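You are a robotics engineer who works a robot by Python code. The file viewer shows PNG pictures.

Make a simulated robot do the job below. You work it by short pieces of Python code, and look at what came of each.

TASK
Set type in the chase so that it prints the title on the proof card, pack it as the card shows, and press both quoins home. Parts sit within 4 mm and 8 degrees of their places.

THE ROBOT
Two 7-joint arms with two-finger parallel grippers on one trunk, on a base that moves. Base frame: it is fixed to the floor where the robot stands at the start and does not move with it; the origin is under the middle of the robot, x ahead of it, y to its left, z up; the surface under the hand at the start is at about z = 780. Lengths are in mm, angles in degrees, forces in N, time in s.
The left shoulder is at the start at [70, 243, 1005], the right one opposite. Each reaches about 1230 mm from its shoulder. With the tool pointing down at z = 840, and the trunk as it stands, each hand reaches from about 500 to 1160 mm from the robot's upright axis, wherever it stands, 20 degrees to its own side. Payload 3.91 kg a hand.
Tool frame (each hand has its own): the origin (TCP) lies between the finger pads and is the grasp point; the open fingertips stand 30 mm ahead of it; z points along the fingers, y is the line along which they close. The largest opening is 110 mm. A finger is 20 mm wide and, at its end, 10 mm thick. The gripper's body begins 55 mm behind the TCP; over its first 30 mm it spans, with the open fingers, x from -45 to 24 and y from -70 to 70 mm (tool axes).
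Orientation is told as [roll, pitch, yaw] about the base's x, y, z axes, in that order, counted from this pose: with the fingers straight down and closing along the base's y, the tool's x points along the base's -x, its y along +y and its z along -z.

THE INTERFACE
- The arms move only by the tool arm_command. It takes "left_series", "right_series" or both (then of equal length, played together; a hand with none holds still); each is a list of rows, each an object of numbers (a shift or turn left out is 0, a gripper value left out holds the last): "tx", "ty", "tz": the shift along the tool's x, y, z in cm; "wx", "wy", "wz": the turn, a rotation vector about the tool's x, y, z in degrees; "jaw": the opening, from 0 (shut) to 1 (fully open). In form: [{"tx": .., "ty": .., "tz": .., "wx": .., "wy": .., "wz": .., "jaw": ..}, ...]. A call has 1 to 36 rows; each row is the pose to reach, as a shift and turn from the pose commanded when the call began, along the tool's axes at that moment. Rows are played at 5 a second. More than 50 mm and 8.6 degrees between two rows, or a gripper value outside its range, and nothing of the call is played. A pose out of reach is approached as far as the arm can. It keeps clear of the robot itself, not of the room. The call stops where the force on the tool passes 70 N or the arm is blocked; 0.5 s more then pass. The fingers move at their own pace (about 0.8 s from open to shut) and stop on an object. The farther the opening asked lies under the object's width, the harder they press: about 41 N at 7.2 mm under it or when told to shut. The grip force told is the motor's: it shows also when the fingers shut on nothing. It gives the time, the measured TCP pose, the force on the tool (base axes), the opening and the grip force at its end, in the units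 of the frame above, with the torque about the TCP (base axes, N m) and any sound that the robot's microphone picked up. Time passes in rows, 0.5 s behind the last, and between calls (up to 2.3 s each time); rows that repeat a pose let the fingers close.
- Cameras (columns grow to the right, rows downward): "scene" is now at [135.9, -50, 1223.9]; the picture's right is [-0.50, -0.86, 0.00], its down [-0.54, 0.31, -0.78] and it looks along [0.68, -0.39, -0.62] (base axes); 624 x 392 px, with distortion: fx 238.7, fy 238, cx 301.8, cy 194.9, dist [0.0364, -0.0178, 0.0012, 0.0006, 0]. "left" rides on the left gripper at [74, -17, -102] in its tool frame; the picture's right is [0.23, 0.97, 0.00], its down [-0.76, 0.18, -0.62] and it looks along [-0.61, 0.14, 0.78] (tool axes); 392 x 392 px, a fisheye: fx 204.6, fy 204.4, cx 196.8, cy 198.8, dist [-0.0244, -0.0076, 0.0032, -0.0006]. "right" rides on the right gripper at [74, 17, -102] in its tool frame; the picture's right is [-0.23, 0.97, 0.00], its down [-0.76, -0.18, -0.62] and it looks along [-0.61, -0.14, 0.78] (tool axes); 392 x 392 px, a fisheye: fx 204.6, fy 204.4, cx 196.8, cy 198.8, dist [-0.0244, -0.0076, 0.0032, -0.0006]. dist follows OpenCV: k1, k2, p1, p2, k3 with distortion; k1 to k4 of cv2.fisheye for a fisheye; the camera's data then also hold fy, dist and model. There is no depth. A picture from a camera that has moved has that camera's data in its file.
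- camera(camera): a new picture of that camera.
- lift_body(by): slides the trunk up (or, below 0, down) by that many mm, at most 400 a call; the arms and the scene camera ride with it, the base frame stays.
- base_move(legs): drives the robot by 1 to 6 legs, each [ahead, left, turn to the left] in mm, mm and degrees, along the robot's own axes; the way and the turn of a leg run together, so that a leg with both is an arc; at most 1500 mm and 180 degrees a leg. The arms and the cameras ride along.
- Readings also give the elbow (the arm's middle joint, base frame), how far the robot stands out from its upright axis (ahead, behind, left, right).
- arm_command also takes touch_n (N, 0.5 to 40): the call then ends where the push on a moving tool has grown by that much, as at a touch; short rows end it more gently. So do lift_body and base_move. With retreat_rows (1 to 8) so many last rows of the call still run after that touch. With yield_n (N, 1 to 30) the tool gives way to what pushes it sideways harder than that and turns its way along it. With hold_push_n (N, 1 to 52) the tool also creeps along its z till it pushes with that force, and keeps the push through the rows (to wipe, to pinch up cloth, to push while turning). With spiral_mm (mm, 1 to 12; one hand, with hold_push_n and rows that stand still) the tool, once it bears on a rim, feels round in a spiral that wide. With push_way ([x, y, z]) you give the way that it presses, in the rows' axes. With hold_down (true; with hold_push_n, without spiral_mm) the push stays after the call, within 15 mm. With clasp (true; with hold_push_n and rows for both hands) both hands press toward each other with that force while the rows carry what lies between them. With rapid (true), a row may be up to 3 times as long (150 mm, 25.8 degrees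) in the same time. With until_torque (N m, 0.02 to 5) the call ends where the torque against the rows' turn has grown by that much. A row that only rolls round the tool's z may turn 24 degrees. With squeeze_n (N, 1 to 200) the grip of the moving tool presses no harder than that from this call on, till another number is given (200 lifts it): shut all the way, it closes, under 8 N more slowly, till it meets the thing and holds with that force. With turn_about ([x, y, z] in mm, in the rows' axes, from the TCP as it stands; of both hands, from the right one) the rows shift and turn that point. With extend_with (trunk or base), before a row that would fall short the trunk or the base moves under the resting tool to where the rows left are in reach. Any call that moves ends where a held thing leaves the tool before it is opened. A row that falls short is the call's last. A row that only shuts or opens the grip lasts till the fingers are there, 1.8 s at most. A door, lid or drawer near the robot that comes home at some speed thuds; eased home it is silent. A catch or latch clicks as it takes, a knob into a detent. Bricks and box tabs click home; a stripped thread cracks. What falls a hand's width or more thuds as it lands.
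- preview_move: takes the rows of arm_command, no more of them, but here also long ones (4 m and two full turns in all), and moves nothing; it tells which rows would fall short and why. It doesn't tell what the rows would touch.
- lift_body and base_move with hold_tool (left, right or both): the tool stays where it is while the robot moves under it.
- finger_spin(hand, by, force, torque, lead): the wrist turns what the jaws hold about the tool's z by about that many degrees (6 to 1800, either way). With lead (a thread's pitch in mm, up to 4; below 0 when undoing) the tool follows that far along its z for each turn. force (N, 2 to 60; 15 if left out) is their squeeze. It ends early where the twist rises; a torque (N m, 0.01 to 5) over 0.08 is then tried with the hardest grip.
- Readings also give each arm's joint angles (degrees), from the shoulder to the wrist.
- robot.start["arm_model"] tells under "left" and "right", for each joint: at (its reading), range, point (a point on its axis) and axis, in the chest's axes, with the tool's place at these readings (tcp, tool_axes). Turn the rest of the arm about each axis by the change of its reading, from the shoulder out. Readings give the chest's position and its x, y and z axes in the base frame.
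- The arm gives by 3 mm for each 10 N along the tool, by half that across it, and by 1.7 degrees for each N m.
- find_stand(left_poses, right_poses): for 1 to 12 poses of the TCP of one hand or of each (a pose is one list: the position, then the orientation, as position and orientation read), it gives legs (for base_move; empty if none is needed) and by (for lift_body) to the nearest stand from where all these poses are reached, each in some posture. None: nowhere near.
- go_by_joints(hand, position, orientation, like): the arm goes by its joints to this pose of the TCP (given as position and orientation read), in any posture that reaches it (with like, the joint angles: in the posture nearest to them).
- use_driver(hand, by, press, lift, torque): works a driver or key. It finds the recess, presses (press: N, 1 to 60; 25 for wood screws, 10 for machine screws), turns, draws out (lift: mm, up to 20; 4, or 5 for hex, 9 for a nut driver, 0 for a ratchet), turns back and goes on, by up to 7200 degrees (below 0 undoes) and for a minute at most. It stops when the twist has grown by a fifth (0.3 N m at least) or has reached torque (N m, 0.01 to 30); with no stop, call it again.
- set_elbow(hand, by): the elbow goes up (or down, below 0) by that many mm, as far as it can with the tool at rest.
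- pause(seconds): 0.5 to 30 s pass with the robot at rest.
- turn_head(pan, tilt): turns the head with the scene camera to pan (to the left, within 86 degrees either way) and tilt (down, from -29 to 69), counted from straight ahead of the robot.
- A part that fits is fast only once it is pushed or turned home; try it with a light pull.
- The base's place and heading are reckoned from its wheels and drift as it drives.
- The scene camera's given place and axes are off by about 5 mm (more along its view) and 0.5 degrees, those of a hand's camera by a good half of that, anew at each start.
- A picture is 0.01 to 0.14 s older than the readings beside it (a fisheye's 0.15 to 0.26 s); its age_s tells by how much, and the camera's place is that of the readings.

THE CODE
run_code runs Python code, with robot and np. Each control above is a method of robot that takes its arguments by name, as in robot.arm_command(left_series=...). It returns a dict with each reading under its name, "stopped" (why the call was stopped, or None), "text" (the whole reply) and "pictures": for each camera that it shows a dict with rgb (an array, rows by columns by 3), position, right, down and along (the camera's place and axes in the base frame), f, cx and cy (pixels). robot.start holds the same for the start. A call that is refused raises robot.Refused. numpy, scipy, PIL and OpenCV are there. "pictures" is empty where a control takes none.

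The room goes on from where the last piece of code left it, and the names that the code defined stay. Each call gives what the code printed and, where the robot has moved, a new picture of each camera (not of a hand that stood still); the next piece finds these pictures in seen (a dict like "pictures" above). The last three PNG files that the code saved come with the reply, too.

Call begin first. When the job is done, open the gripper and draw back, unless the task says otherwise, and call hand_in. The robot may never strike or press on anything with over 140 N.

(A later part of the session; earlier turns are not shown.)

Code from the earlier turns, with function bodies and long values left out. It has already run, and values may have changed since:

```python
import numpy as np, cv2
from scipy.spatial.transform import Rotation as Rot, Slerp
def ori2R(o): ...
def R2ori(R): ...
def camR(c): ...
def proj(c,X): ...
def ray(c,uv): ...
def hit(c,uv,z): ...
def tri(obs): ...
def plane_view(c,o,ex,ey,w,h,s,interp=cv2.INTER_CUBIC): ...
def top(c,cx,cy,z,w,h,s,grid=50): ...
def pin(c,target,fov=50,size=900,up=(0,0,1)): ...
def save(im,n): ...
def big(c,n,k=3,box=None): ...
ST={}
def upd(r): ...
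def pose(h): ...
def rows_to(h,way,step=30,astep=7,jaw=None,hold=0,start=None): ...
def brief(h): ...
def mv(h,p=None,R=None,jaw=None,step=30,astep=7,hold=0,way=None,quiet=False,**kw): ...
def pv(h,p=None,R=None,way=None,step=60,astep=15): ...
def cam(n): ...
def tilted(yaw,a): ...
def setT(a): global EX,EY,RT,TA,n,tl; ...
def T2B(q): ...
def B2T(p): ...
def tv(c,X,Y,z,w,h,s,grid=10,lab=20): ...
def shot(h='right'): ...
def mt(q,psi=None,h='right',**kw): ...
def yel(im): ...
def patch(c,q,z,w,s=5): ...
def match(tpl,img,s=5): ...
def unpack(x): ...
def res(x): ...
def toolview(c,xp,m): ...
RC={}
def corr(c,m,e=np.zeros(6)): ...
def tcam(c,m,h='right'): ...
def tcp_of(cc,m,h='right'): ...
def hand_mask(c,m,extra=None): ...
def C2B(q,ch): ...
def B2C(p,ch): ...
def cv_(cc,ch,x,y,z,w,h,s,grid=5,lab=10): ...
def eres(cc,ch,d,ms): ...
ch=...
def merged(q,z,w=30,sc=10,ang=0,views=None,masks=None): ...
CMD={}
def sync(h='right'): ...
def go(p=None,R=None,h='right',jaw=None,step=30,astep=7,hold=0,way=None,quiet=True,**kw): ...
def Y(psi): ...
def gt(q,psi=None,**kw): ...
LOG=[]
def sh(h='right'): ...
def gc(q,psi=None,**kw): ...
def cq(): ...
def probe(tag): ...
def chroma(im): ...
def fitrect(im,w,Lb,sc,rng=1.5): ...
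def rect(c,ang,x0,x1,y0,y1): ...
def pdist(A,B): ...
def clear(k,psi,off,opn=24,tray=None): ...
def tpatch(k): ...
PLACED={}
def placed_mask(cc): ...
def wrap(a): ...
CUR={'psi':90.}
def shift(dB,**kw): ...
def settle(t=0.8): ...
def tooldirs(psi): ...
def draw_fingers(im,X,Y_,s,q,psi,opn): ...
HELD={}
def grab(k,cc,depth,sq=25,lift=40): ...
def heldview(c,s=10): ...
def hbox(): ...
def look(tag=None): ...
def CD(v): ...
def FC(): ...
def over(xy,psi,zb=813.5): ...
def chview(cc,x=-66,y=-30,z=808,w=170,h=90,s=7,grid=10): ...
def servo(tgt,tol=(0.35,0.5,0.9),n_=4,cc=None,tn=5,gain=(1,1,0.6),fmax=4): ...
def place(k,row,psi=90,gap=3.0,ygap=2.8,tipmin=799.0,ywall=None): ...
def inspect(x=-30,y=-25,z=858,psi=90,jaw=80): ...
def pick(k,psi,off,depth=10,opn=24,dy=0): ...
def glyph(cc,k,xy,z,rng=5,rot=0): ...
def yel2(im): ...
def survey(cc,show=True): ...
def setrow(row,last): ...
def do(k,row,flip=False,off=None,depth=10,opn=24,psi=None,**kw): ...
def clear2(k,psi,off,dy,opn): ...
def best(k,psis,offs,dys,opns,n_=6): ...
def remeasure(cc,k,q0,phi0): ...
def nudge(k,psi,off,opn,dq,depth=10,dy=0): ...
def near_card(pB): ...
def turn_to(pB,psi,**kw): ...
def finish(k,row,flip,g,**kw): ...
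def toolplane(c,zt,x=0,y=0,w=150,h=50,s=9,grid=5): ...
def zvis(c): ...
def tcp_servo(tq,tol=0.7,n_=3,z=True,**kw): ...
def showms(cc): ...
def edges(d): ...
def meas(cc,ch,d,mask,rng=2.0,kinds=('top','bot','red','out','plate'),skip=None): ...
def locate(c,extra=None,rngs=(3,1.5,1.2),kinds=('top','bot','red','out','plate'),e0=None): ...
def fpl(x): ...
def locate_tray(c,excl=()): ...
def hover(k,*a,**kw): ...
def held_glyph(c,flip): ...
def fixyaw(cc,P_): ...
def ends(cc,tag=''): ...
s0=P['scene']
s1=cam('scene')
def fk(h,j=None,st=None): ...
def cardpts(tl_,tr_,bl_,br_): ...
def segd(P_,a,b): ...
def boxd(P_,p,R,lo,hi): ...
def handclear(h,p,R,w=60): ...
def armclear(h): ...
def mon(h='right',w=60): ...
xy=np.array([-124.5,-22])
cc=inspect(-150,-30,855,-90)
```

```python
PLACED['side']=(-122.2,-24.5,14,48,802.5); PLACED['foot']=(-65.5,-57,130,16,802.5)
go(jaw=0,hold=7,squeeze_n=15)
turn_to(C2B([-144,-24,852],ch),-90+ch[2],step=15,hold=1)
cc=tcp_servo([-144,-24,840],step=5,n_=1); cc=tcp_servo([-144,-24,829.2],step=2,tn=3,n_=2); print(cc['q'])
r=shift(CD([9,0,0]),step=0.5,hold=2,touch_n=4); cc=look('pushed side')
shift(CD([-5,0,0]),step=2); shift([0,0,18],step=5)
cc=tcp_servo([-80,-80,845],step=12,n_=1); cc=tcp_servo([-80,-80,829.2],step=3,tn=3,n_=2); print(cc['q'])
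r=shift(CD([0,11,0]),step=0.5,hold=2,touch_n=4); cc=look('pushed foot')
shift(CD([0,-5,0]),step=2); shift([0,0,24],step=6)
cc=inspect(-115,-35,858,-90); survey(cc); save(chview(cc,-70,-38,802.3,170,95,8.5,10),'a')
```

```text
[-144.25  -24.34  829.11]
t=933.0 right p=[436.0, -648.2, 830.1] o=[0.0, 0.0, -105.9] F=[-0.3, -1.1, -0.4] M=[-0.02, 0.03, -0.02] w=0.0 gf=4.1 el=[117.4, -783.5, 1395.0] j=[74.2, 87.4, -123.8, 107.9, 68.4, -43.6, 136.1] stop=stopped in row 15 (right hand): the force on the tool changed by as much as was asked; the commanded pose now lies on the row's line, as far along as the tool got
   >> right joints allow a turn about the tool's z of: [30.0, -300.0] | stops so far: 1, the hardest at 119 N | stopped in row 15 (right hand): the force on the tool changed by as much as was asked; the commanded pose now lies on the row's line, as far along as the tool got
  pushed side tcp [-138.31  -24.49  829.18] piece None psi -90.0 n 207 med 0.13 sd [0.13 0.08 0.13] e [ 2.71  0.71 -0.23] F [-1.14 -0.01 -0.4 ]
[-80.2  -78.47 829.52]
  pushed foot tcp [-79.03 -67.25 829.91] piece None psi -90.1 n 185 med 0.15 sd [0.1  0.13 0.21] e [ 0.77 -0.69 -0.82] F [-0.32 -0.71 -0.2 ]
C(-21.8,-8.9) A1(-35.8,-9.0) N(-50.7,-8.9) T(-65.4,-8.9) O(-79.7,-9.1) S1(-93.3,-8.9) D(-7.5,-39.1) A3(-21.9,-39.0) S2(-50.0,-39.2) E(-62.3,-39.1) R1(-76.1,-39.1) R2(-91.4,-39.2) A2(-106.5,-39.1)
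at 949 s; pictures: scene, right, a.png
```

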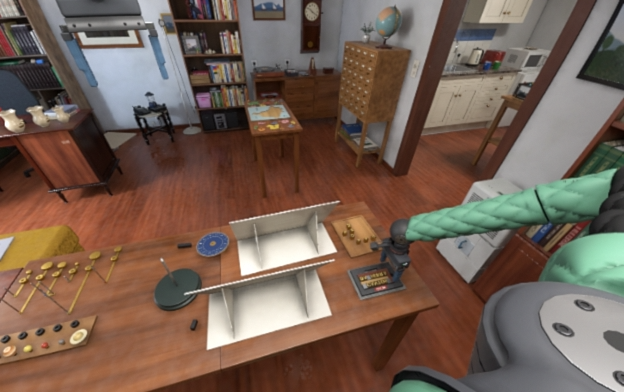

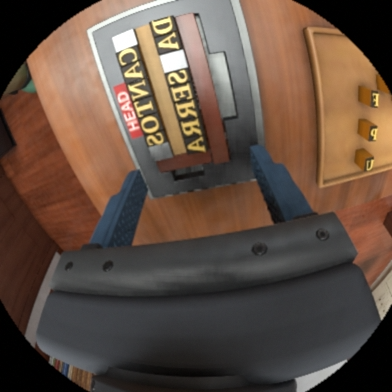

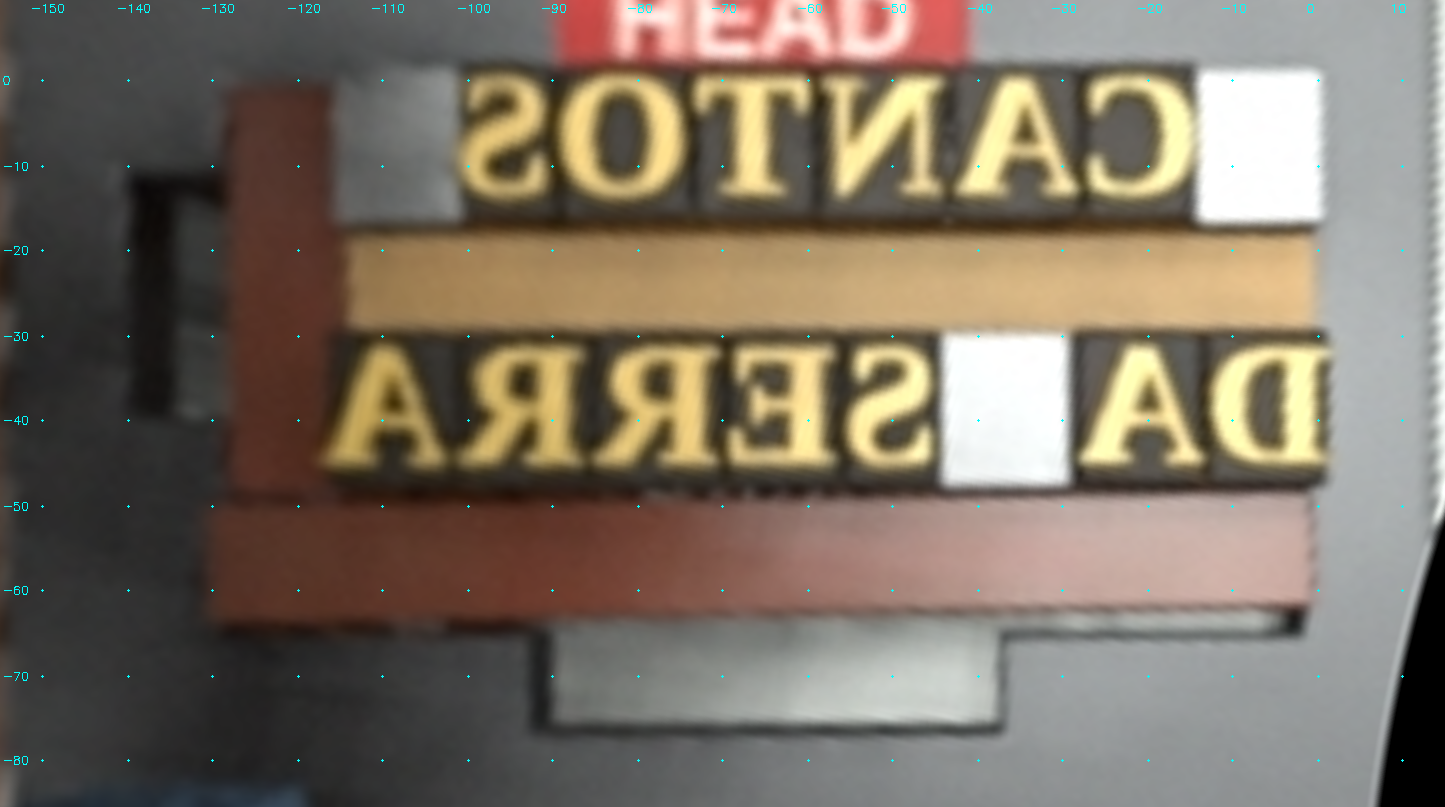

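```python
PLACED['side']=(-121.2,-24.5,14,48,802.5); PLACED['foot']=(-65.5,-55.7,130,14.5,802.5)
shift([0,0,60]); turn_to(T2B([-640,-640,1100]),0,astep=8)
CURL={'psi':14.6}
def lturn(q,psi,**kw):
    pB=T2B(q); p0=CMD['left'][0]; a0=CURL['psi']; nseg=int(max(1,np.ceil(abs(psi-a0)/90)))
    way=[(p0+(pB-p0)*i/nseg,Y(a0+(psi-a0)*i/nseg)) for i in range(1,nseg+1)]
    kw.setdefault('astep',8); r=go(h='left',way=way,**kw); CURL['psi']=psi; return r
sync('left')
print(B2T(hit(s0,(430/3,717/3),790)),B2T(hit(s1,(500/3,833/3),790)))
lturn([300,-600,1150],180,step=25); mon('left'); brief('left')
lturn([300,-600,1100],270,step=25); mon('left'); brief('left')
c=sh('left'); save(tv(c,270,-620,795,220,220,4,grid=10),'a')
```

```text
[ 242.13 -608.29  790.  ] [ 241.21 -605.49  790.  ]
[ 300.6  -600.21 1149.8 ] elbow [ 695.13 -317.32 1491.3 ] arm {'card1': (632, 311), 'card2': (855, 419), 'rod': (764, 388)} hand {} F [-0.1, -0.2, 0.4]
t=957.4 left p=[656.6, 139.6, 1149.8] o=[-0.1, -0.2, 165.8] F=[-0.1, -0.2, 0.4] M=[0.04, 0.02, -0.01] w=110.2 gf=0.0 el=[482.3, 592.7, 1491.3] j=[101.1, 43.5, -113.0, 119.0, -90.5, 72.6, 59.7] stop=None
   >> left joints allow a turn about the tool's z of: [230.0, -110.0] | stops so far: 1, the hardest at 119 N
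[ 299.97 -600.17 1100.9 ] elbow [ 688.62 -323.67 1463.9 ] arm {'card1': (623, 266), 'card2': (845, 387), 'rod': (747, 343)} hand {} F [0.6, 0.4, -0.5]
t=960.3 left p=[656.4, 139.0, 1100.9] o=[-0.2, -0.1, -104.7] F=[0.6, 0.4, -0.5] M=[0.03, -0.03, 0.02] w=110.2 gf=0.1 el=[486.8, 584.8, 1463.9] j=[97.3, 43.0, -114.2, 118.0, -94.4, 70.3, 150.0] stop=None
   >> left joints allow a turn about the tool's z of: [320.0, -20.0] | stops so far: 1, the hardest at 119 N
at 960 s; pictures: scene, right, left, a.png
```

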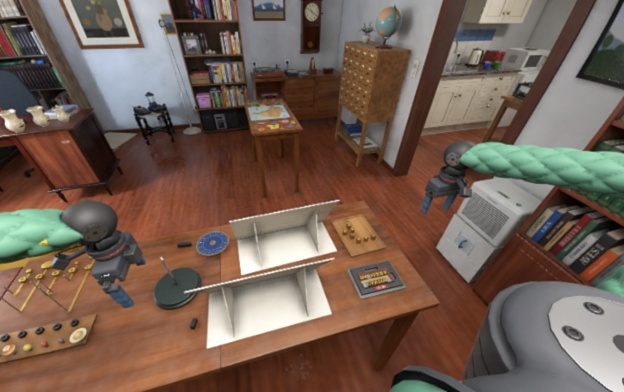

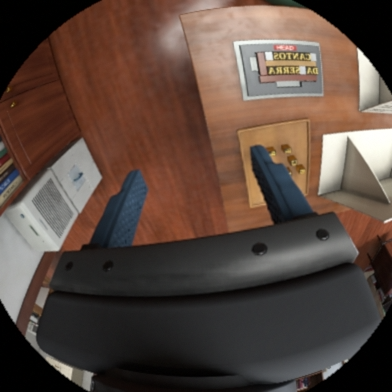

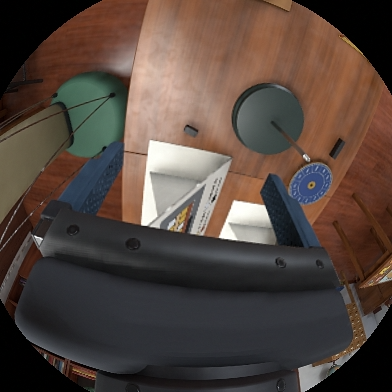

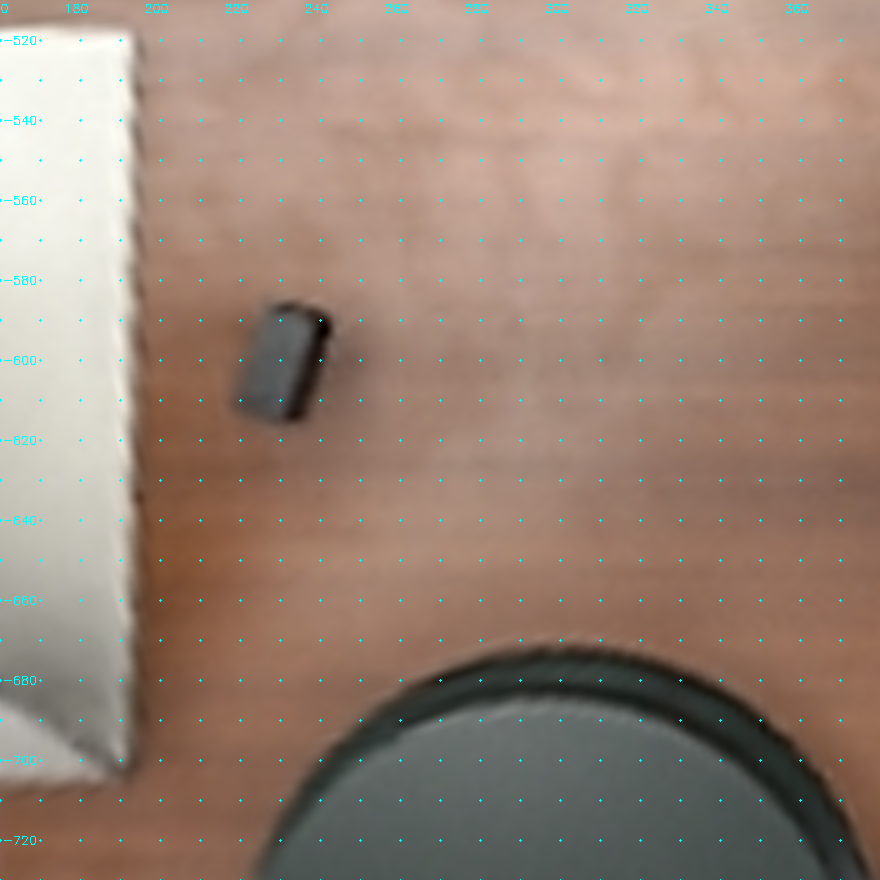

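```python
def Yt(psi,a): return Y(psi)@Rot.from_euler('y',-a,degrees=True).as_matrix()
RC['left']=Rot.from_matrix([c_['tR'].T@camR(c_) for c_ in LOG[-1:]]).mean().as_matrix(); print(RC['left'])
Rq=Yt(251,25); print(B2T(Rq[:,2]),B2T(Rq[:,0]))
gp=T2B([231,-600,792]); pq=gp-Rq@np.array([0,0,22]); print(B2T(pq),handclear('left',pq,Rq,44))
pv('left',way=[(T2B([280,-612,950]),Rq),(pq-Rq[:,2]*60,Rq),(pq,Rq)])
go(T2B([290,-615,950]),Rq,h='left',step=15,jaw=50); CURL['psi']=251; mon('left',50); LQ=[sh('left')]
go(pq-Rq[:,2]*60,Rq,h='left',step=10,hold=2,touch_n=4); mon('left',50); LQ.append(sh('left'))
save(np.hstack([tv(c_,235,-600,798,80,80,9,grid=5,lab=10) for c_ in LQ]),'a'); big(LQ[1],'b',8,(150,100,260,200))
```

```text
[[ 0.23 -0.76 -0.61]
 [ 0.97  0.18  0.14]
 [ 0.   -0.62  0.78]]
[-0.4   0.14 -0.91] [ 0.86 -0.3  -0.42]
[ 239.79 -603.03  811.94] {'card1': {'body': 7, 'cam': 97, 'fing': 54, 'wrist': 40}}
every row is in reach
[ 289.17 -613.83  950.9 ] elbow [ 689.52 -313.62 1338.8 ] arm {'card1': (586, 201), 'card2': (817, 343), 'rod': (685, 192)} hand {} F [-0.3, 0.2, 0.4]
[ 264.38 -609.13  865.4 ] elbow [ 663.25 -335.34 1291.2 ] arm {'card1': (549, 156), 'card2': (780, 317), 'rod': (632, 138)} hand {'card1': {'body': 41, 'cam': 116, 'fing': 53, 'wrist': 62}, 'rod': {'body': 59, 'cam': 114, 'fing': 104, 'wrist': 77}} F [-0.5, 0.7, 0.8]
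at 967 s; pictures: scene, left, a.png, b.png
```

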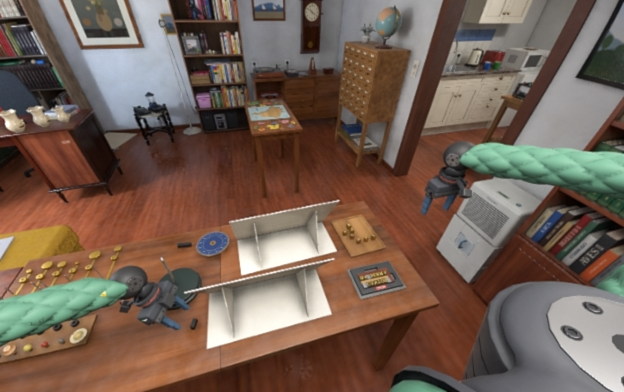

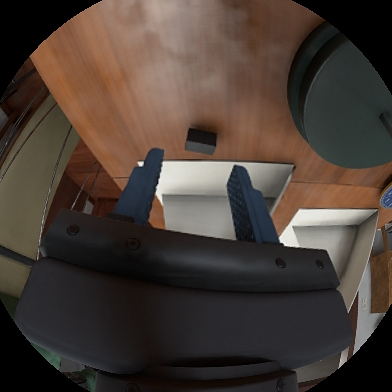

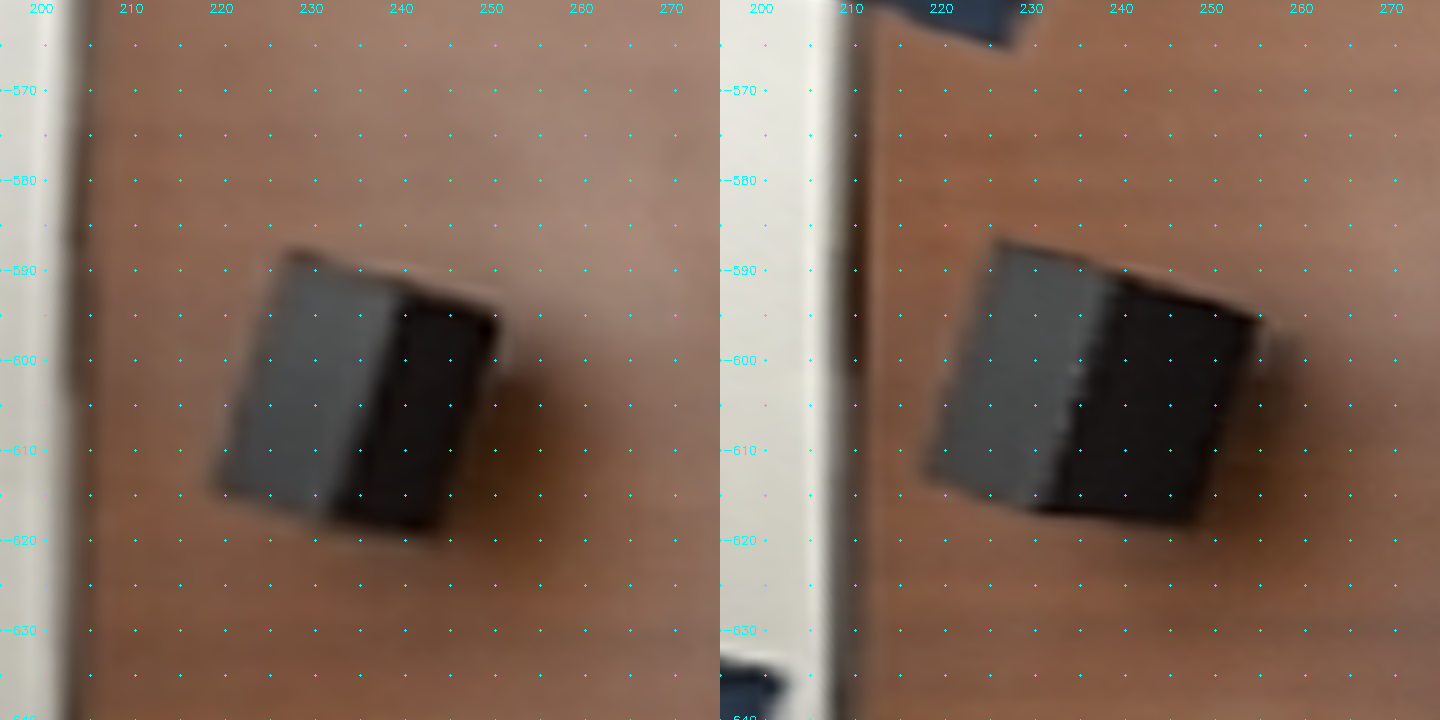

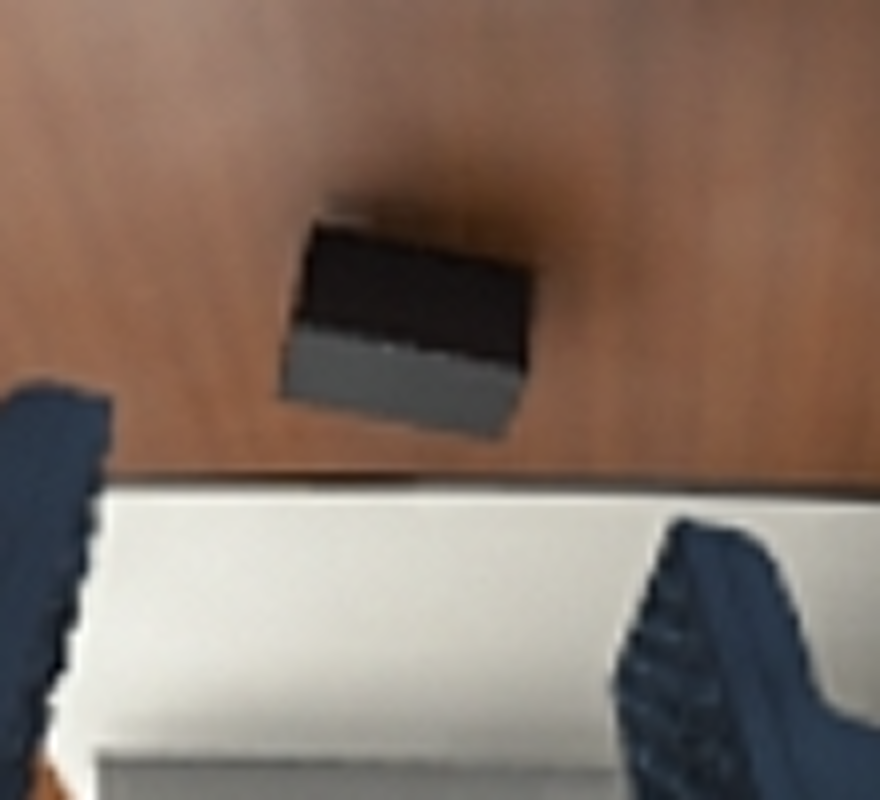

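```python
Rq=Yt(253.5,28); gp=T2B([229.5,-602,795]); pq=gp-Rq@np.array([0,0,23]); print(B2T(pq),handclear('left',pq,Rq,44))
go(pq-Rq[:,2]*28,Rq,h='left',step=6,hold=2,touch_n=4,jaw=44); mon('left',44); c=sh('left'); im1=tv(c,230,-602,798,70,70,9,grid=5,lab=10)
r=go(pq,Rq,h='left',step=3,hold=2,touch_n=4); mon('left',44); c=sh('left'); im2=tv(c,230,-602,798,70,70,9,grid=5,lab=10)
save(np.hstack([im1,im2]),'a')
if not r['stopped']:
    go(h='left',jaw=0,hold=7,squeeze_n=25,quiet=False); GQ=pose('left'); c=sh('left'); big(c,'b',8,(150,110,260,210))
```

```text
[ 239.85 -605.07  815.31] {'card1': {'body': 14, 'cam': 100, 'fing': 54, 'wrist': 45}}
[ 251.83 -608.16  840.7 ] elbow [ 654.56 -332.13 1267.3 ] arm {'card1': (538, 148), 'card2': (771, 318), 'rod': (618, 131)} hand {'card1': {'body': 30, 'cam': 109, 'fing': 54, 'wrist': 55}} F [-0.6, 0.1, -0.1]
[ 241.15 -604.43  815.7 ] elbow [ 646.08 -338.06 1251.8 ] arm {'card1': (525, 134), 'card2': (758, 315), 'rod': (602, 130)} hand {'card1': {'body': 15, 'cam': 102, 'fing': 56, 'wrist': 46}} F [1.1, 0.1, 0.6]
t=973.8 left p=[644.3, 79.8, 815.7] o=[-0.1, -27.9, -121.1] F=[0.7, 0.3, 0.8] M=[0.03, 0.0, 0.0] w=27.6 gf=22.2 el=[494.1, 537.1, 1255.3] j=[69.6, 36.6, -111.3, 94.9, -81.1, 46.3, 107.3] stop=None
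   >> left joints allow a turn about the tool's z of: [280.0, -90.0] | stops so far: 1, the hardest at 119 N
at 974 s; pictures: scene, left, a.png, b.png
```

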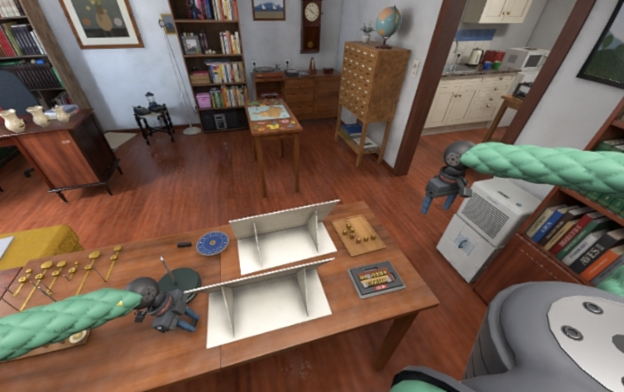

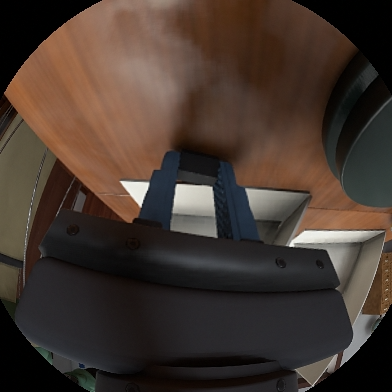

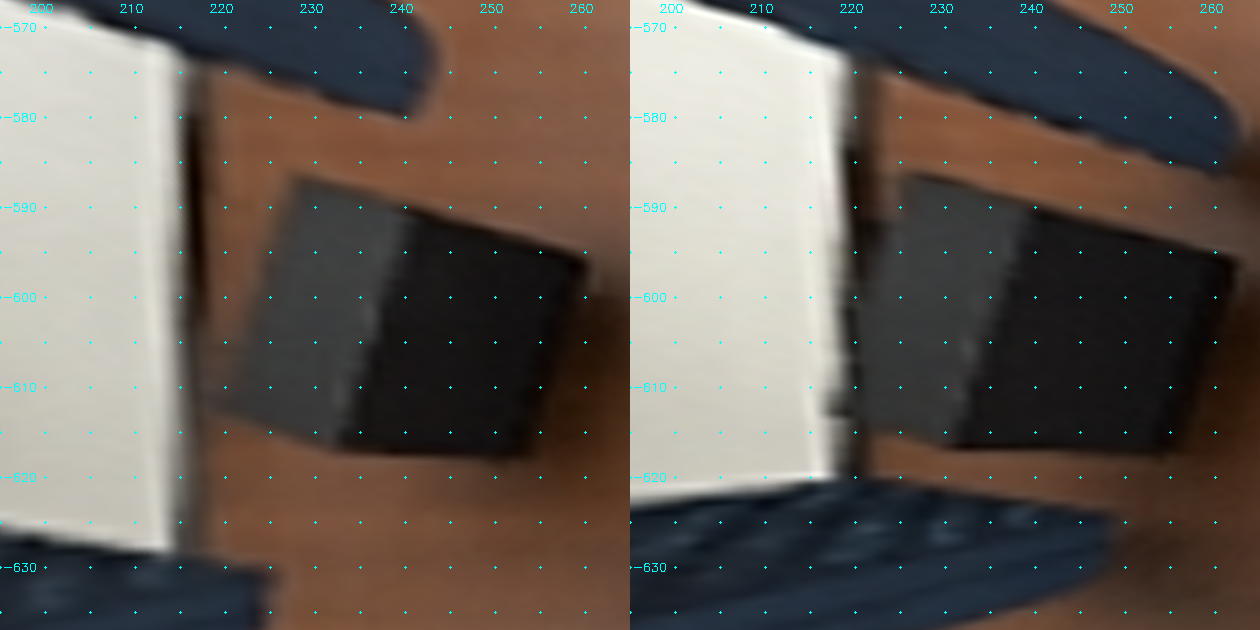

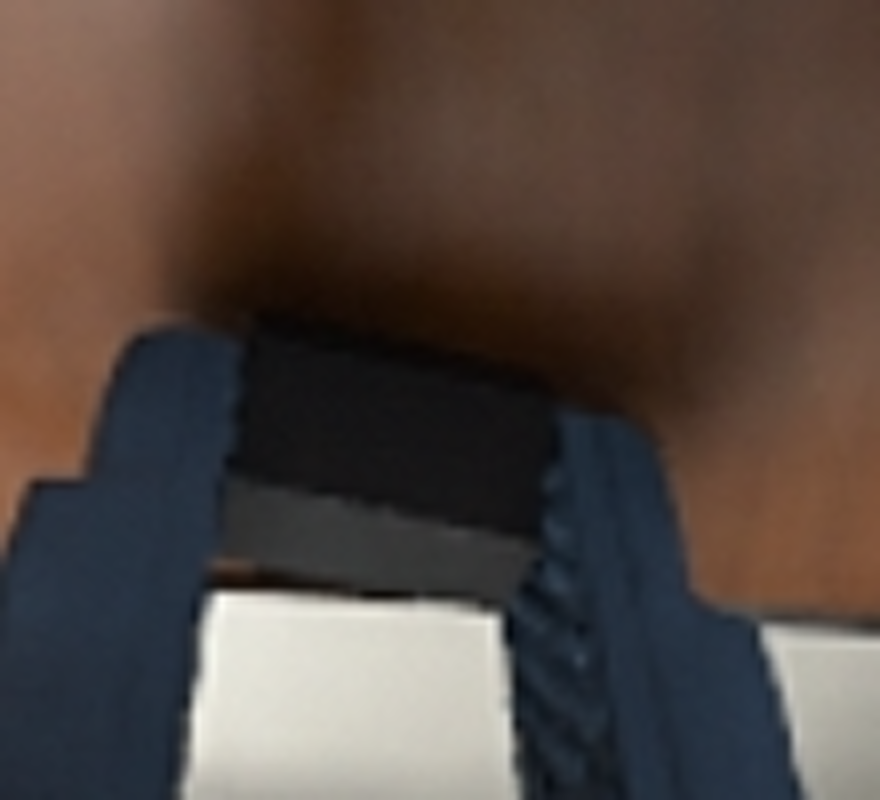

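```python
go(CMD['left'][0]+[0,0,8],h='left',step=3); go(CMD['left'][0]+T2B([45,-5,70]),h='left',step=10); print(ST['left_grip_width'])
go(T2B([300,-600,1150]),h='left',step=25); mon('left',28)
way=[(T2B([300-a*250,-600+a*130,1150]),Yt(253.5-253.5*a,28)) for a in np.linspace(0.25,1,4)]
pv('left',way=way+[(T2B([-335,-480,1150]),Yt(0,28)),(T2B([-335,-489,816]),Yt(0,28))],step=100,astep=30)
go(h='left',way=way,astep=8); CURL['psi']=0; mon('left',28); brief('left')
```

```text
27.6
[ 299.6  -597.16 1150.9 ] elbow [ 729.   -263.66 1423.8 ] arm {'card1': (637, 335), 'card2': (867, 449), 'rod': (772, 370)} hand {} F [1.0, 0.0, -1.4]
left hand would fall short: row 9, 10, 11, 12, 13, 14, 15, 16, 17, 18, 19, 20 (row 9: joint 6, 7 at its end (1 is at the shoulder); short by 9.0 mm and 115.0 degrees; another posture of the arm reaches the last pose; with extend_with the robot looks for a place from which the rows are in reach)
[  48.61 -466.72 1149.7 ] elbow [ 495.33 -480.97 1528.2 ] arm {'card1': (547, 322), 'card2': (710, 498), 'rod': (637, 539)} hand {} F [-0.2, -0.2, -0.3]
t=986.4 left p=[463.9, -70.6, 1149.7] o=[-0.1, -28.0, -14.2] F=[-0.2, -0.2, -0.3] M=[0.0, 0.04, 0.0] w=27.6 gf=22.1 el=[590.3, 358.1, 1528.2] j=[102.8, 15.9, -116.0, 140.2, -126.9, 77.5, -62.2] stop=None
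   >> left joints allow a turn about the tool's z of: [140.0, -270.0] | stops so far: 1, the hardest at 119 N
at 986 s; pictures: scene, left
```

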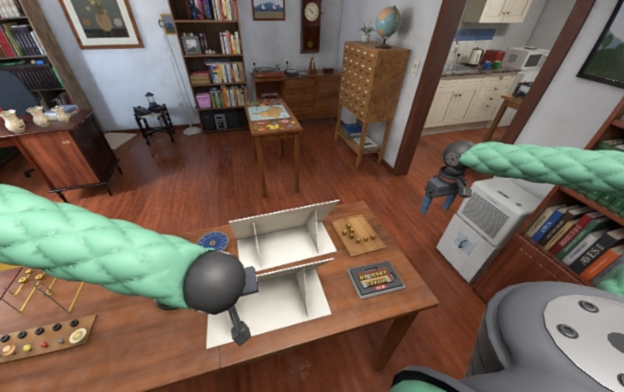

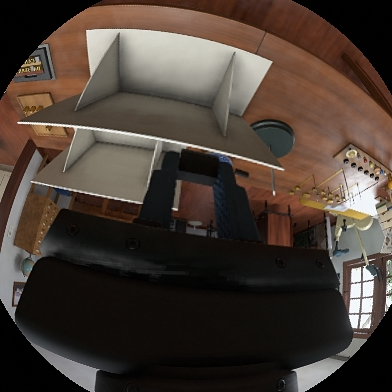

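```python
Rd=Yt(0,28)
pv('left',way=[(T2B([-335,-480,1150]),Rd),(T2B([-335,-489,816]),Rd)],step=50)
go(T2B([-335,-485,1150]),Rd,h='left',step=25); mon('left',28)
for z_ in (1060,980,910,850):
    if armclear('left')['card1'][1]<135: upd(robot.set_elbow(hand='left',by=120)); mon('left',28)
    if armclear('left')['card1'][1]<125: break
    go(T2B([-335,-489,z_]),Rd,h='left',step=15); mon('left',28)
brief('left')
```

```text
every row is in reach
[-335.96 -484.33 1150.1 ] elbow [ 126.64 -532.58 1474.6 ] arm {'card1': (425, 321), 'card2': (500, 479), 'rod': (567, 567)} hand {} F [0.2, -0.1, -1.5]
[-336.89 -486.32 1059.9 ] elbow [ 139.37 -533.08 1357.3 ] arm {'card1': (306, 238), 'card2': (406, 402), 'rod': (464, 464)} hand {} F [-0.5, 0.7, -0.3]
[-335.65 -487.14  981.3 ] elbow [ 141.35 -514.48 1271.5 ] arm {'card1': (227, 177), 'card2': (364, 361), 'rod': (409, 409)} hand {'card1': {'body': 58, 'cam': 149, 'fing': 109, 'wrist': 104}} F [-0.2, -0.5, -0.1]
[-335.44 -488.32  910.9 ] elbow [ 143.28 -493.31 1213.1 ] arm {'card1': (177, 139), 'card2': (349, 346), 'rod': (382, 382)} hand {} F [0.1, -0.5, -0.2]
[-335.46 -488.64  850.8 ] elbow [ 133.92 -479.22 1185.  ] arm {'card1': (157, 123), 'card2': (351, 347), 'rod': (380, 380)} hand {} F [0.7, -1.2, -1.1]
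t=996.1 left p=[388.3, -447.8, 850.8] o=[0.0, -27.9, -14.9] F=[0.7, -1.2, -1.1] M=[0.04, -0.02, -0.03] w=27.6 gf=21.3 el=[497.5, 8.8, 1185.0] j=[62.6, -21.7, -118.3, 87.1, -143.4, 81.3, -69.3] stop=None
   >> left joints allow a turn about the tool's z of: [100.0, -260.0] | stops so far: 1, the hardest at 119 N
at 996 s; pictures: scene, left
```

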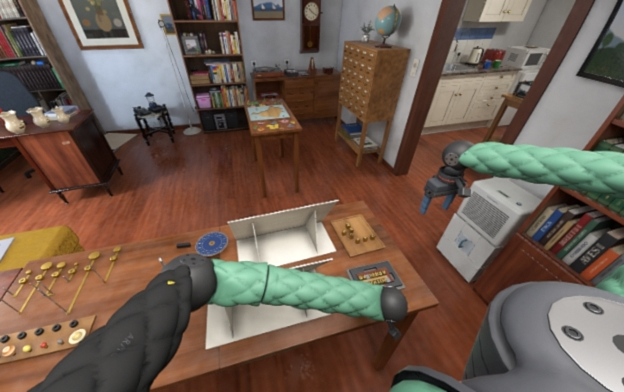

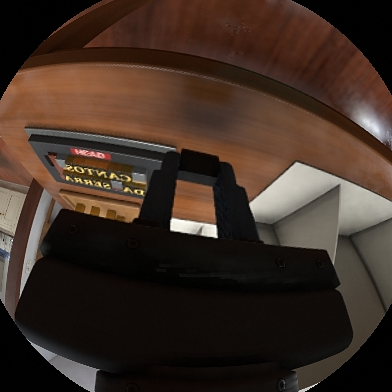

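```python
upd(robot.set_elbow(hand='left',by=120)); mon('left',28)
go(T2B([-335,-489,823]),Rd,h='left',step=5,hold=2,touch_n=4); mon('left',28)
r=go(CMD['left'][0]+[0,0,-12],h='left',step=0.6,hold=1,touch_n=2.5); mon('left',28)
assert r['stopped']
go(h='left',jaw=44,hold=5)
go(CMD['left'][0]+[0,0,35]+T2B([0,8,0]),h='left',step=6,hold=2); c=sh('left'); save(tv(c,-335,-500,798,100,100,7,grid=10),'a')
go(T2B([-335,-480,1150]),Rd,h='left',step=20); mon('left',44)
```

```text
[-335.58 -488.57  850.6 ] elbow [ 130.   -484.79 1200.1 ] arm {'card1': (168, 123), 'card2': (350, 347), 'rod': (388, 388)} hand {} F [-0.3, 0.1, -1.2]
[-335.41 -489.24  822.4 ] elbow [ 136.67 -470.75 1171.8 ] arm {'card1': (150, 119), 'card2': (352, 348), 'rod': (380, 380)} hand {} F [0.1, 0.4, -1.1]
t=1002.0 left p=[387.5, -447.6, 815.3] o=[0.1, -27.8, -14.7] F=[-0.3, 0.0, -0.9] M=[-0.04, -0.02, -0.01] w=27.6 gf=21.9 el=[486.3, 9.9, 1171.2] j=[60.5, -22.0, -120.4, 84.1, -144.9, 79.0, -69.1] stop=stopped in row 15 (left hand): the force on the tool changed by as much as was asked; the commanded pose now lies on the row's line, as far along as the tool got
   >> left joints allow a turn about the tool's z of: [100.0, -260.0] | stops so far: 1, the hardest at 119 N | stopped in row 15 (left hand): the force on the tool changed by as much as was asked; the commanded pose now lies on the row's line, as far along as the tool got
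[-335.47 -487.81  815.3 ] elbow [ 132.16 -468.1  1171.2 ] arm {'card1': (148, 119), 'card2': (352, 349), 'rod': (380, 380)} hand {} F [-0.3, 0.0, -0.9]
[-333.54 -478.94 1152.  ] elbow [ 152.84 -528.85 1320.5 ] arm {'card1': (273, 273), 'card2': (387, 387), 'rod': (432, 432)} hand {} F [1.0, 0.3, 0.2]
at 1009 s; pictures: scene, left, a.png
```

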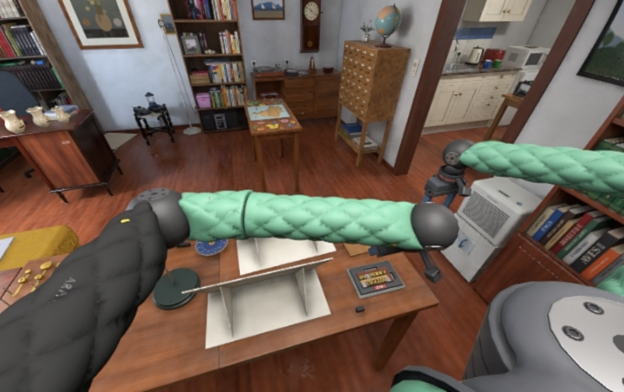

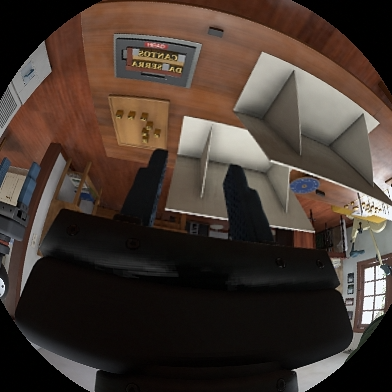

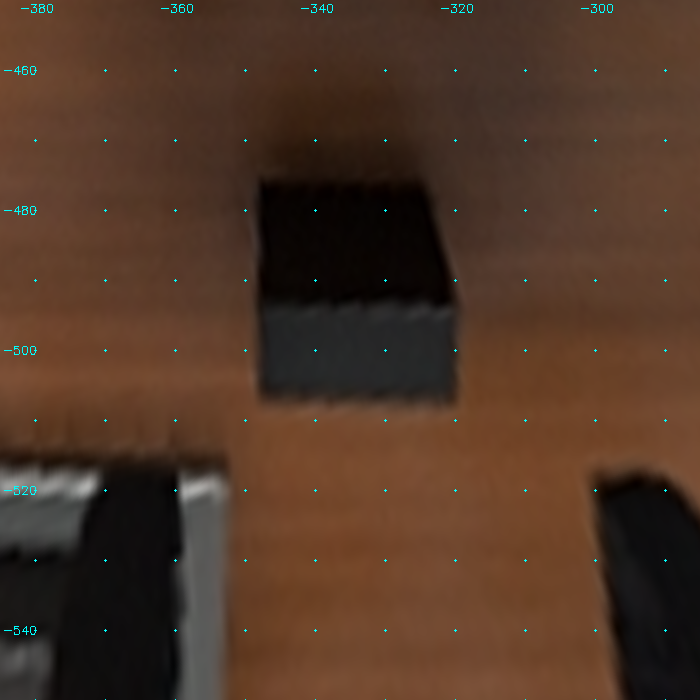

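```python
go(h='left',way=[(T2B([0,-520,1200]),Yt(0,10)),(T2B([300,-700,1200]),Yt(-12,0))],step=25,jaw=80); CURL['psi']=-12; mon('left',80)
upd(robot.base_move(legs=[[106.5,-27.7,0]])); print(ST['text']); sync('left'); sync('right')
pv('left',way=[(T2B([288,-975,1200]),Y(-12)),(T2B([288,-975,818]),Y(-12))],step=50)
```

```text
[ 302.45 -699.76 1200.8 ] elbow [ 671.74 -348.12 1379.6 ] arm {'card1': (580, 382), 'card2': (803, 424), 'rod': (676, 410)} hand {} F [0.7, 0.6, 0.0]
t: 1016.2
left_position: [862.8, 83.4, 1200.3]
left_orientation: [-0.1, -0.2, -26.8]
left_force: [-0.1, 0.2, 0.5]
left_moment: [0.02, 0.01, -0.04]
left_grip_width: 80.4
left_finger_force: 0.1
left_joint angles: [83.6, 40.2, -84.8, 106.7, -94.8, 91.7, -140.5]
left_elbow: [612.3, 533.5, 1380.7]
right_position: [561.9, -810.4, 1101.0]
right_orientation: [-0.2, 0.0, -14.8]
right_force: [0.6, -0.4, -0.2]
right_moment: [0.01, 0.03, -0.03]
right_grip_width: 80.2
right_finger_force: 0.0
right_joint angles: [78.1, 105.2, -95.1, 109.4, 86.9, -72.8, 19.2]
right_elbow: [69.8, -803.0, 1443.0]
trunk travel left (down, up): [-871.0, 69.0]
robot x, y, heading: [106.2, -29.6, 0.3]
stands out: [810.0, 270.0, 639.0, 863.0]
chest position: [122.3, -33.8, 1425.0]
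chest axes: [[0.9999, -0.0038, -0.0102], [0.0038, 1.0, 0.0042], [0.0102, -0.0042, 0.9999]]
head pan, tilt: [-30.0, 37.9]
stops so far: 1, the hardest at 119 N
every row is in reach
at 1016 s; pictures: scene, right, left
```

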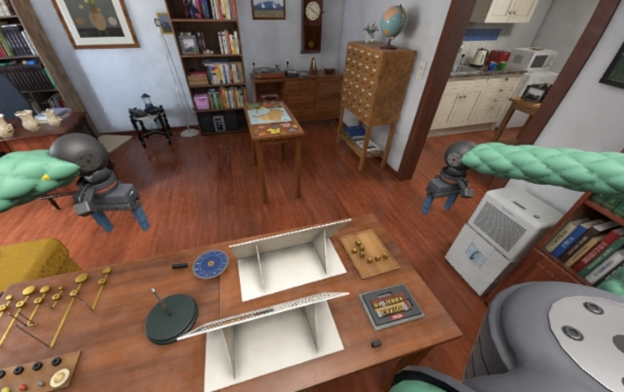

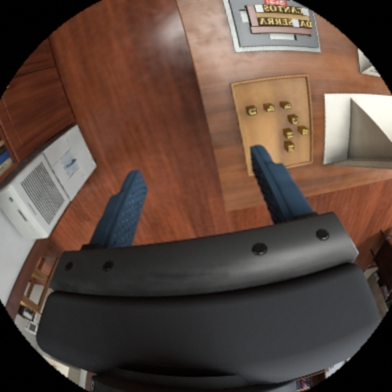

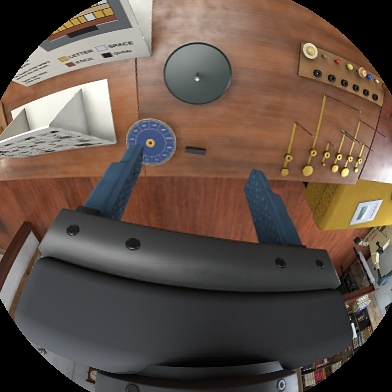

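```python
lturn([288,-975,1150],-12,step=25); mon('left',80)
for z_ in (1060,980,920,875):
    if min(v[1] for v in armclear('left').values())<160: upd(robot.set_elbow(hand='left',by=150)); mon('left',80)
    if min(v[1] for v in armclear('left').values())<135: break
    go(T2B([288,-975,z_]),Y(-12),h='left',step=15,hold=1); mon('left',80)
c=sh('left'); save(tv(c,285,-975,798,140,100,8,grid=10),'a')
```

```text
[ 287.22 -972.92 1151.5 ] elbow [ 574.01 -549.76 1360.1 ] arm {'card1': (455, 432), 'card2': (636, 402), 'rod': (507, 380)} hand {} F [0.0, -0.7, -1.0]
[ 287.22 -972.92 1061.4 ] elbow [ 565.54 -546.18 1316.4 ] arm {'card1': (431, 386), 'card2': (612, 343), 'rod': (471, 309)} hand {} F [-0.9, -0.3, 0.1]
[ 289.64 -973.11  980.5 ] elbow [ 551.7 -547.  1277.6] arm {'card1': (405, 349), 'card2': (587, 305), 'rod': (438, 246)} hand {} F [-0.2, -0.6, 0.0]
[ 288.09 -973.1   922.9 ] elbow [ 532.64 -548.03 1248.8 ] arm {'card1': (381, 323), 'card2': (563, 285), 'rod': (410, 203)} hand {} F [-0.3, -0.9, 0.2]
[ 289.03 -974.72  875.2 ] elbow [ 522.61 -549.2  1229.3 ] arm {'card1': (361, 305), 'card2': (543, 274), 'rod': (387, 170)} hand {} F [0.1, -1.0, -0.4]
at 1024 s; pictures: scene, left, a.png
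```

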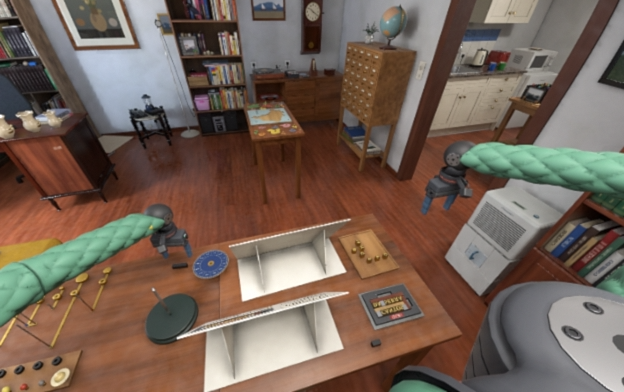

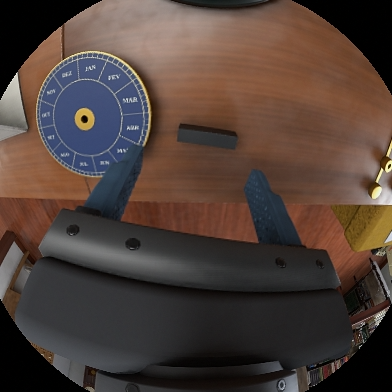

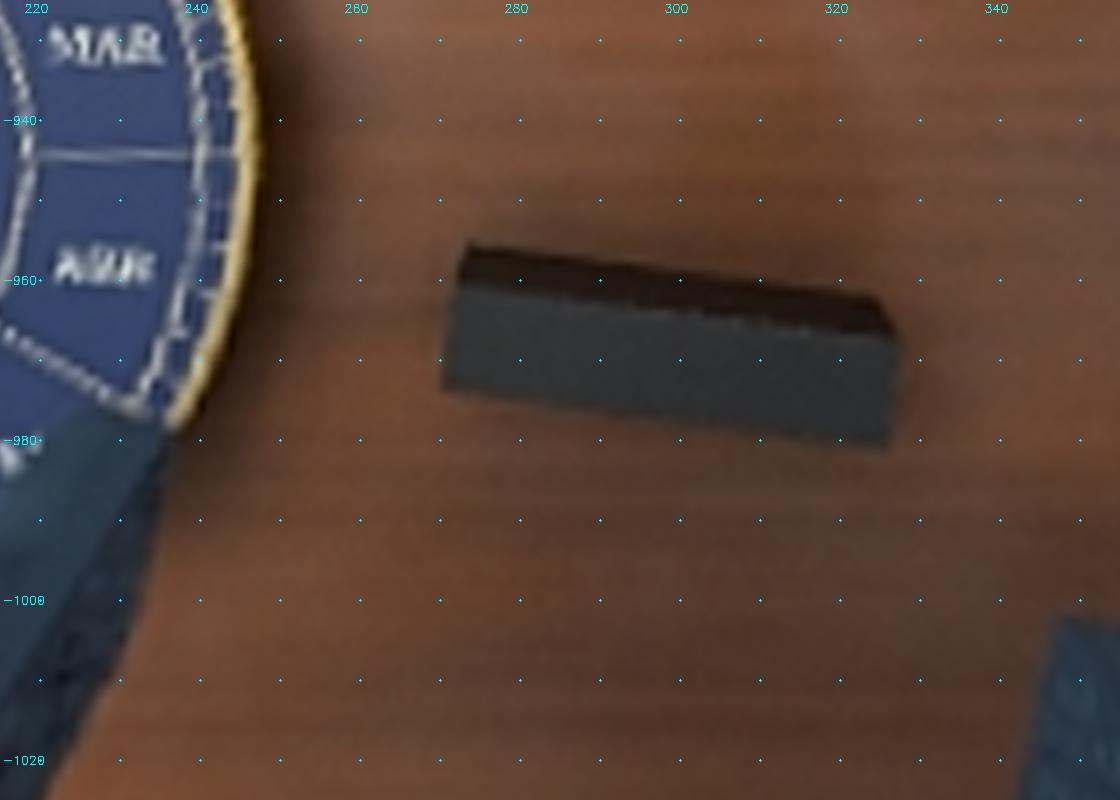

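```python
go(T2B([288,-975,1200]),Y(-12),h='left',step=20); go(T2B([620,-620,1300]),Y(0),h='left',step=30); mon('left',80)
go(T2B([-450,-750,1220]),Y(0),step=25)
upd(robot.base_move(legs=[[50,193.5,0]])); sync('left'); sync('right'); print(ST['robot x, y, heading'],ST['stopped'])
pv('right',way=[(T2B([299,-971,1200]),Y(-7.3)),(T2B([299,-971,818]),Y(-7.3))],step=50)
```

```text
[ 620.4  -617.97 1301.2 ] elbow [ 791.57 -147.64 1424.7 ] arm {'card1': (584, 616), 'card2': (798, 727), 'rod': (772, 615)} hand {} F [0.1, 0.0, 0.6]
[162.8, 156.3, -0.0] None
every row is in reach
at 1036 s; pictures: scene, right, left
```

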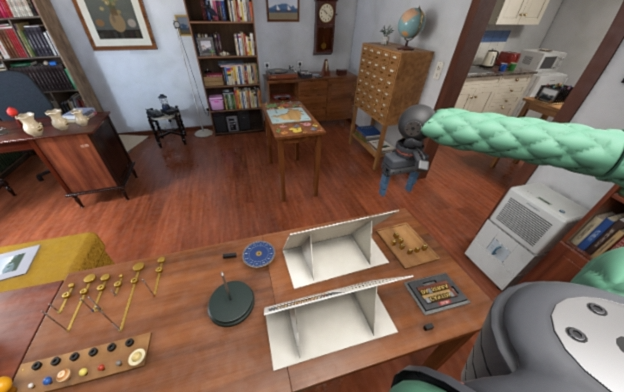

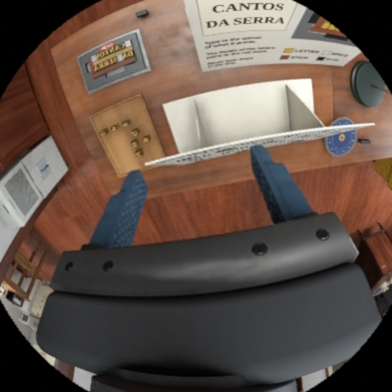

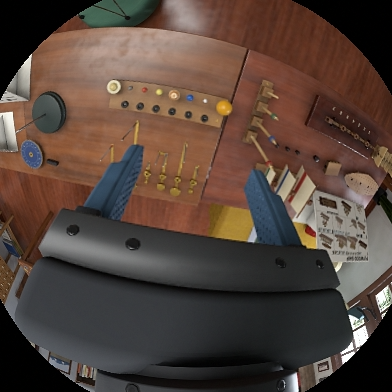

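```python
CUR['psi']=0
turn_to(T2B([299,-971,1200]),-7.3,step=25,jaw=72); mon(w=72)
def mc(h='right'): return min(min(v) for v in armclear(h).values())
for z_ in (1100,1020,950,890,845):
    if mc()<190: upd(robot.set_elbow(hand='right',by=200)); mon(w=72)
    if mc()<150: print('too close'); break
    gt([299,-971,z_],-7.3,step=15,hold=1); mon(w=72)
settle(); c=sh(); zc=(zvis(c)+c['tp'][2])/2; save(toolplane(c,zc-798,w=70,h=110,s=8),'a')
```

```text
[ 302.61 -969.73 1202.1 ] elbow [-164.88 -764.65 1373.4 ] arm {'card1': (347, 393), 'card2': (327, 327), 'rod': (595, 448)} hand {} F [0.8, 0.9, 0.1]
[ 305.   -970.97 1100.3 ] elbow [-157.26 -759.77 1326.9 ] arm {'card1': (312, 348), 'card2': (277, 264), 'rod': (562, 366)} hand {} F [-0.2, 0.2, 0.0]
[ 302.82 -970.92 1020.1 ] elbow [-150.67 -751.75 1291.8 ] arm {'card1': (289, 321), 'card2': (247, 211), 'rod': (541, 306)} hand {} F [-0.9, 0.7, 0.0]
[ 301.35 -972.44  950.2 ] elbow [-137.08 -742.84 1259.3 ] arm {'card1': (264, 291), 'card2': (215, 162), 'rod': (513, 259)} hand {} F [-0.1, 0.3, 0.3]
[ 301.81 -972.22  949.8 ] elbow [ -54.92 -782.93 1455.7 ] arm {'card1': (395, 400), 'card2': (407, 253), 'rod': (580, 265)} hand {} F [-0.3, 0.0, 1.0]
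[ 301.88 -969.72  891.2 ] elbow [ -75.31 -781.62 1377.6 ] arm {'card1': (347, 364), 'card2': (325, 196), 'rod': (533, 232)} hand {} F [0.1, 0.0, 0.0]
[ 301.53 -973.12  845.1 ] elbow [ -60.49 -777.04 1341.9 ] arm {'card1': (324, 343), 'card2': (290, 166), 'rod': (502, 216)} hand {} F [0.5, 0.5, -0.4]
at 1053 s; pictures: scene, right, left, a.png
```

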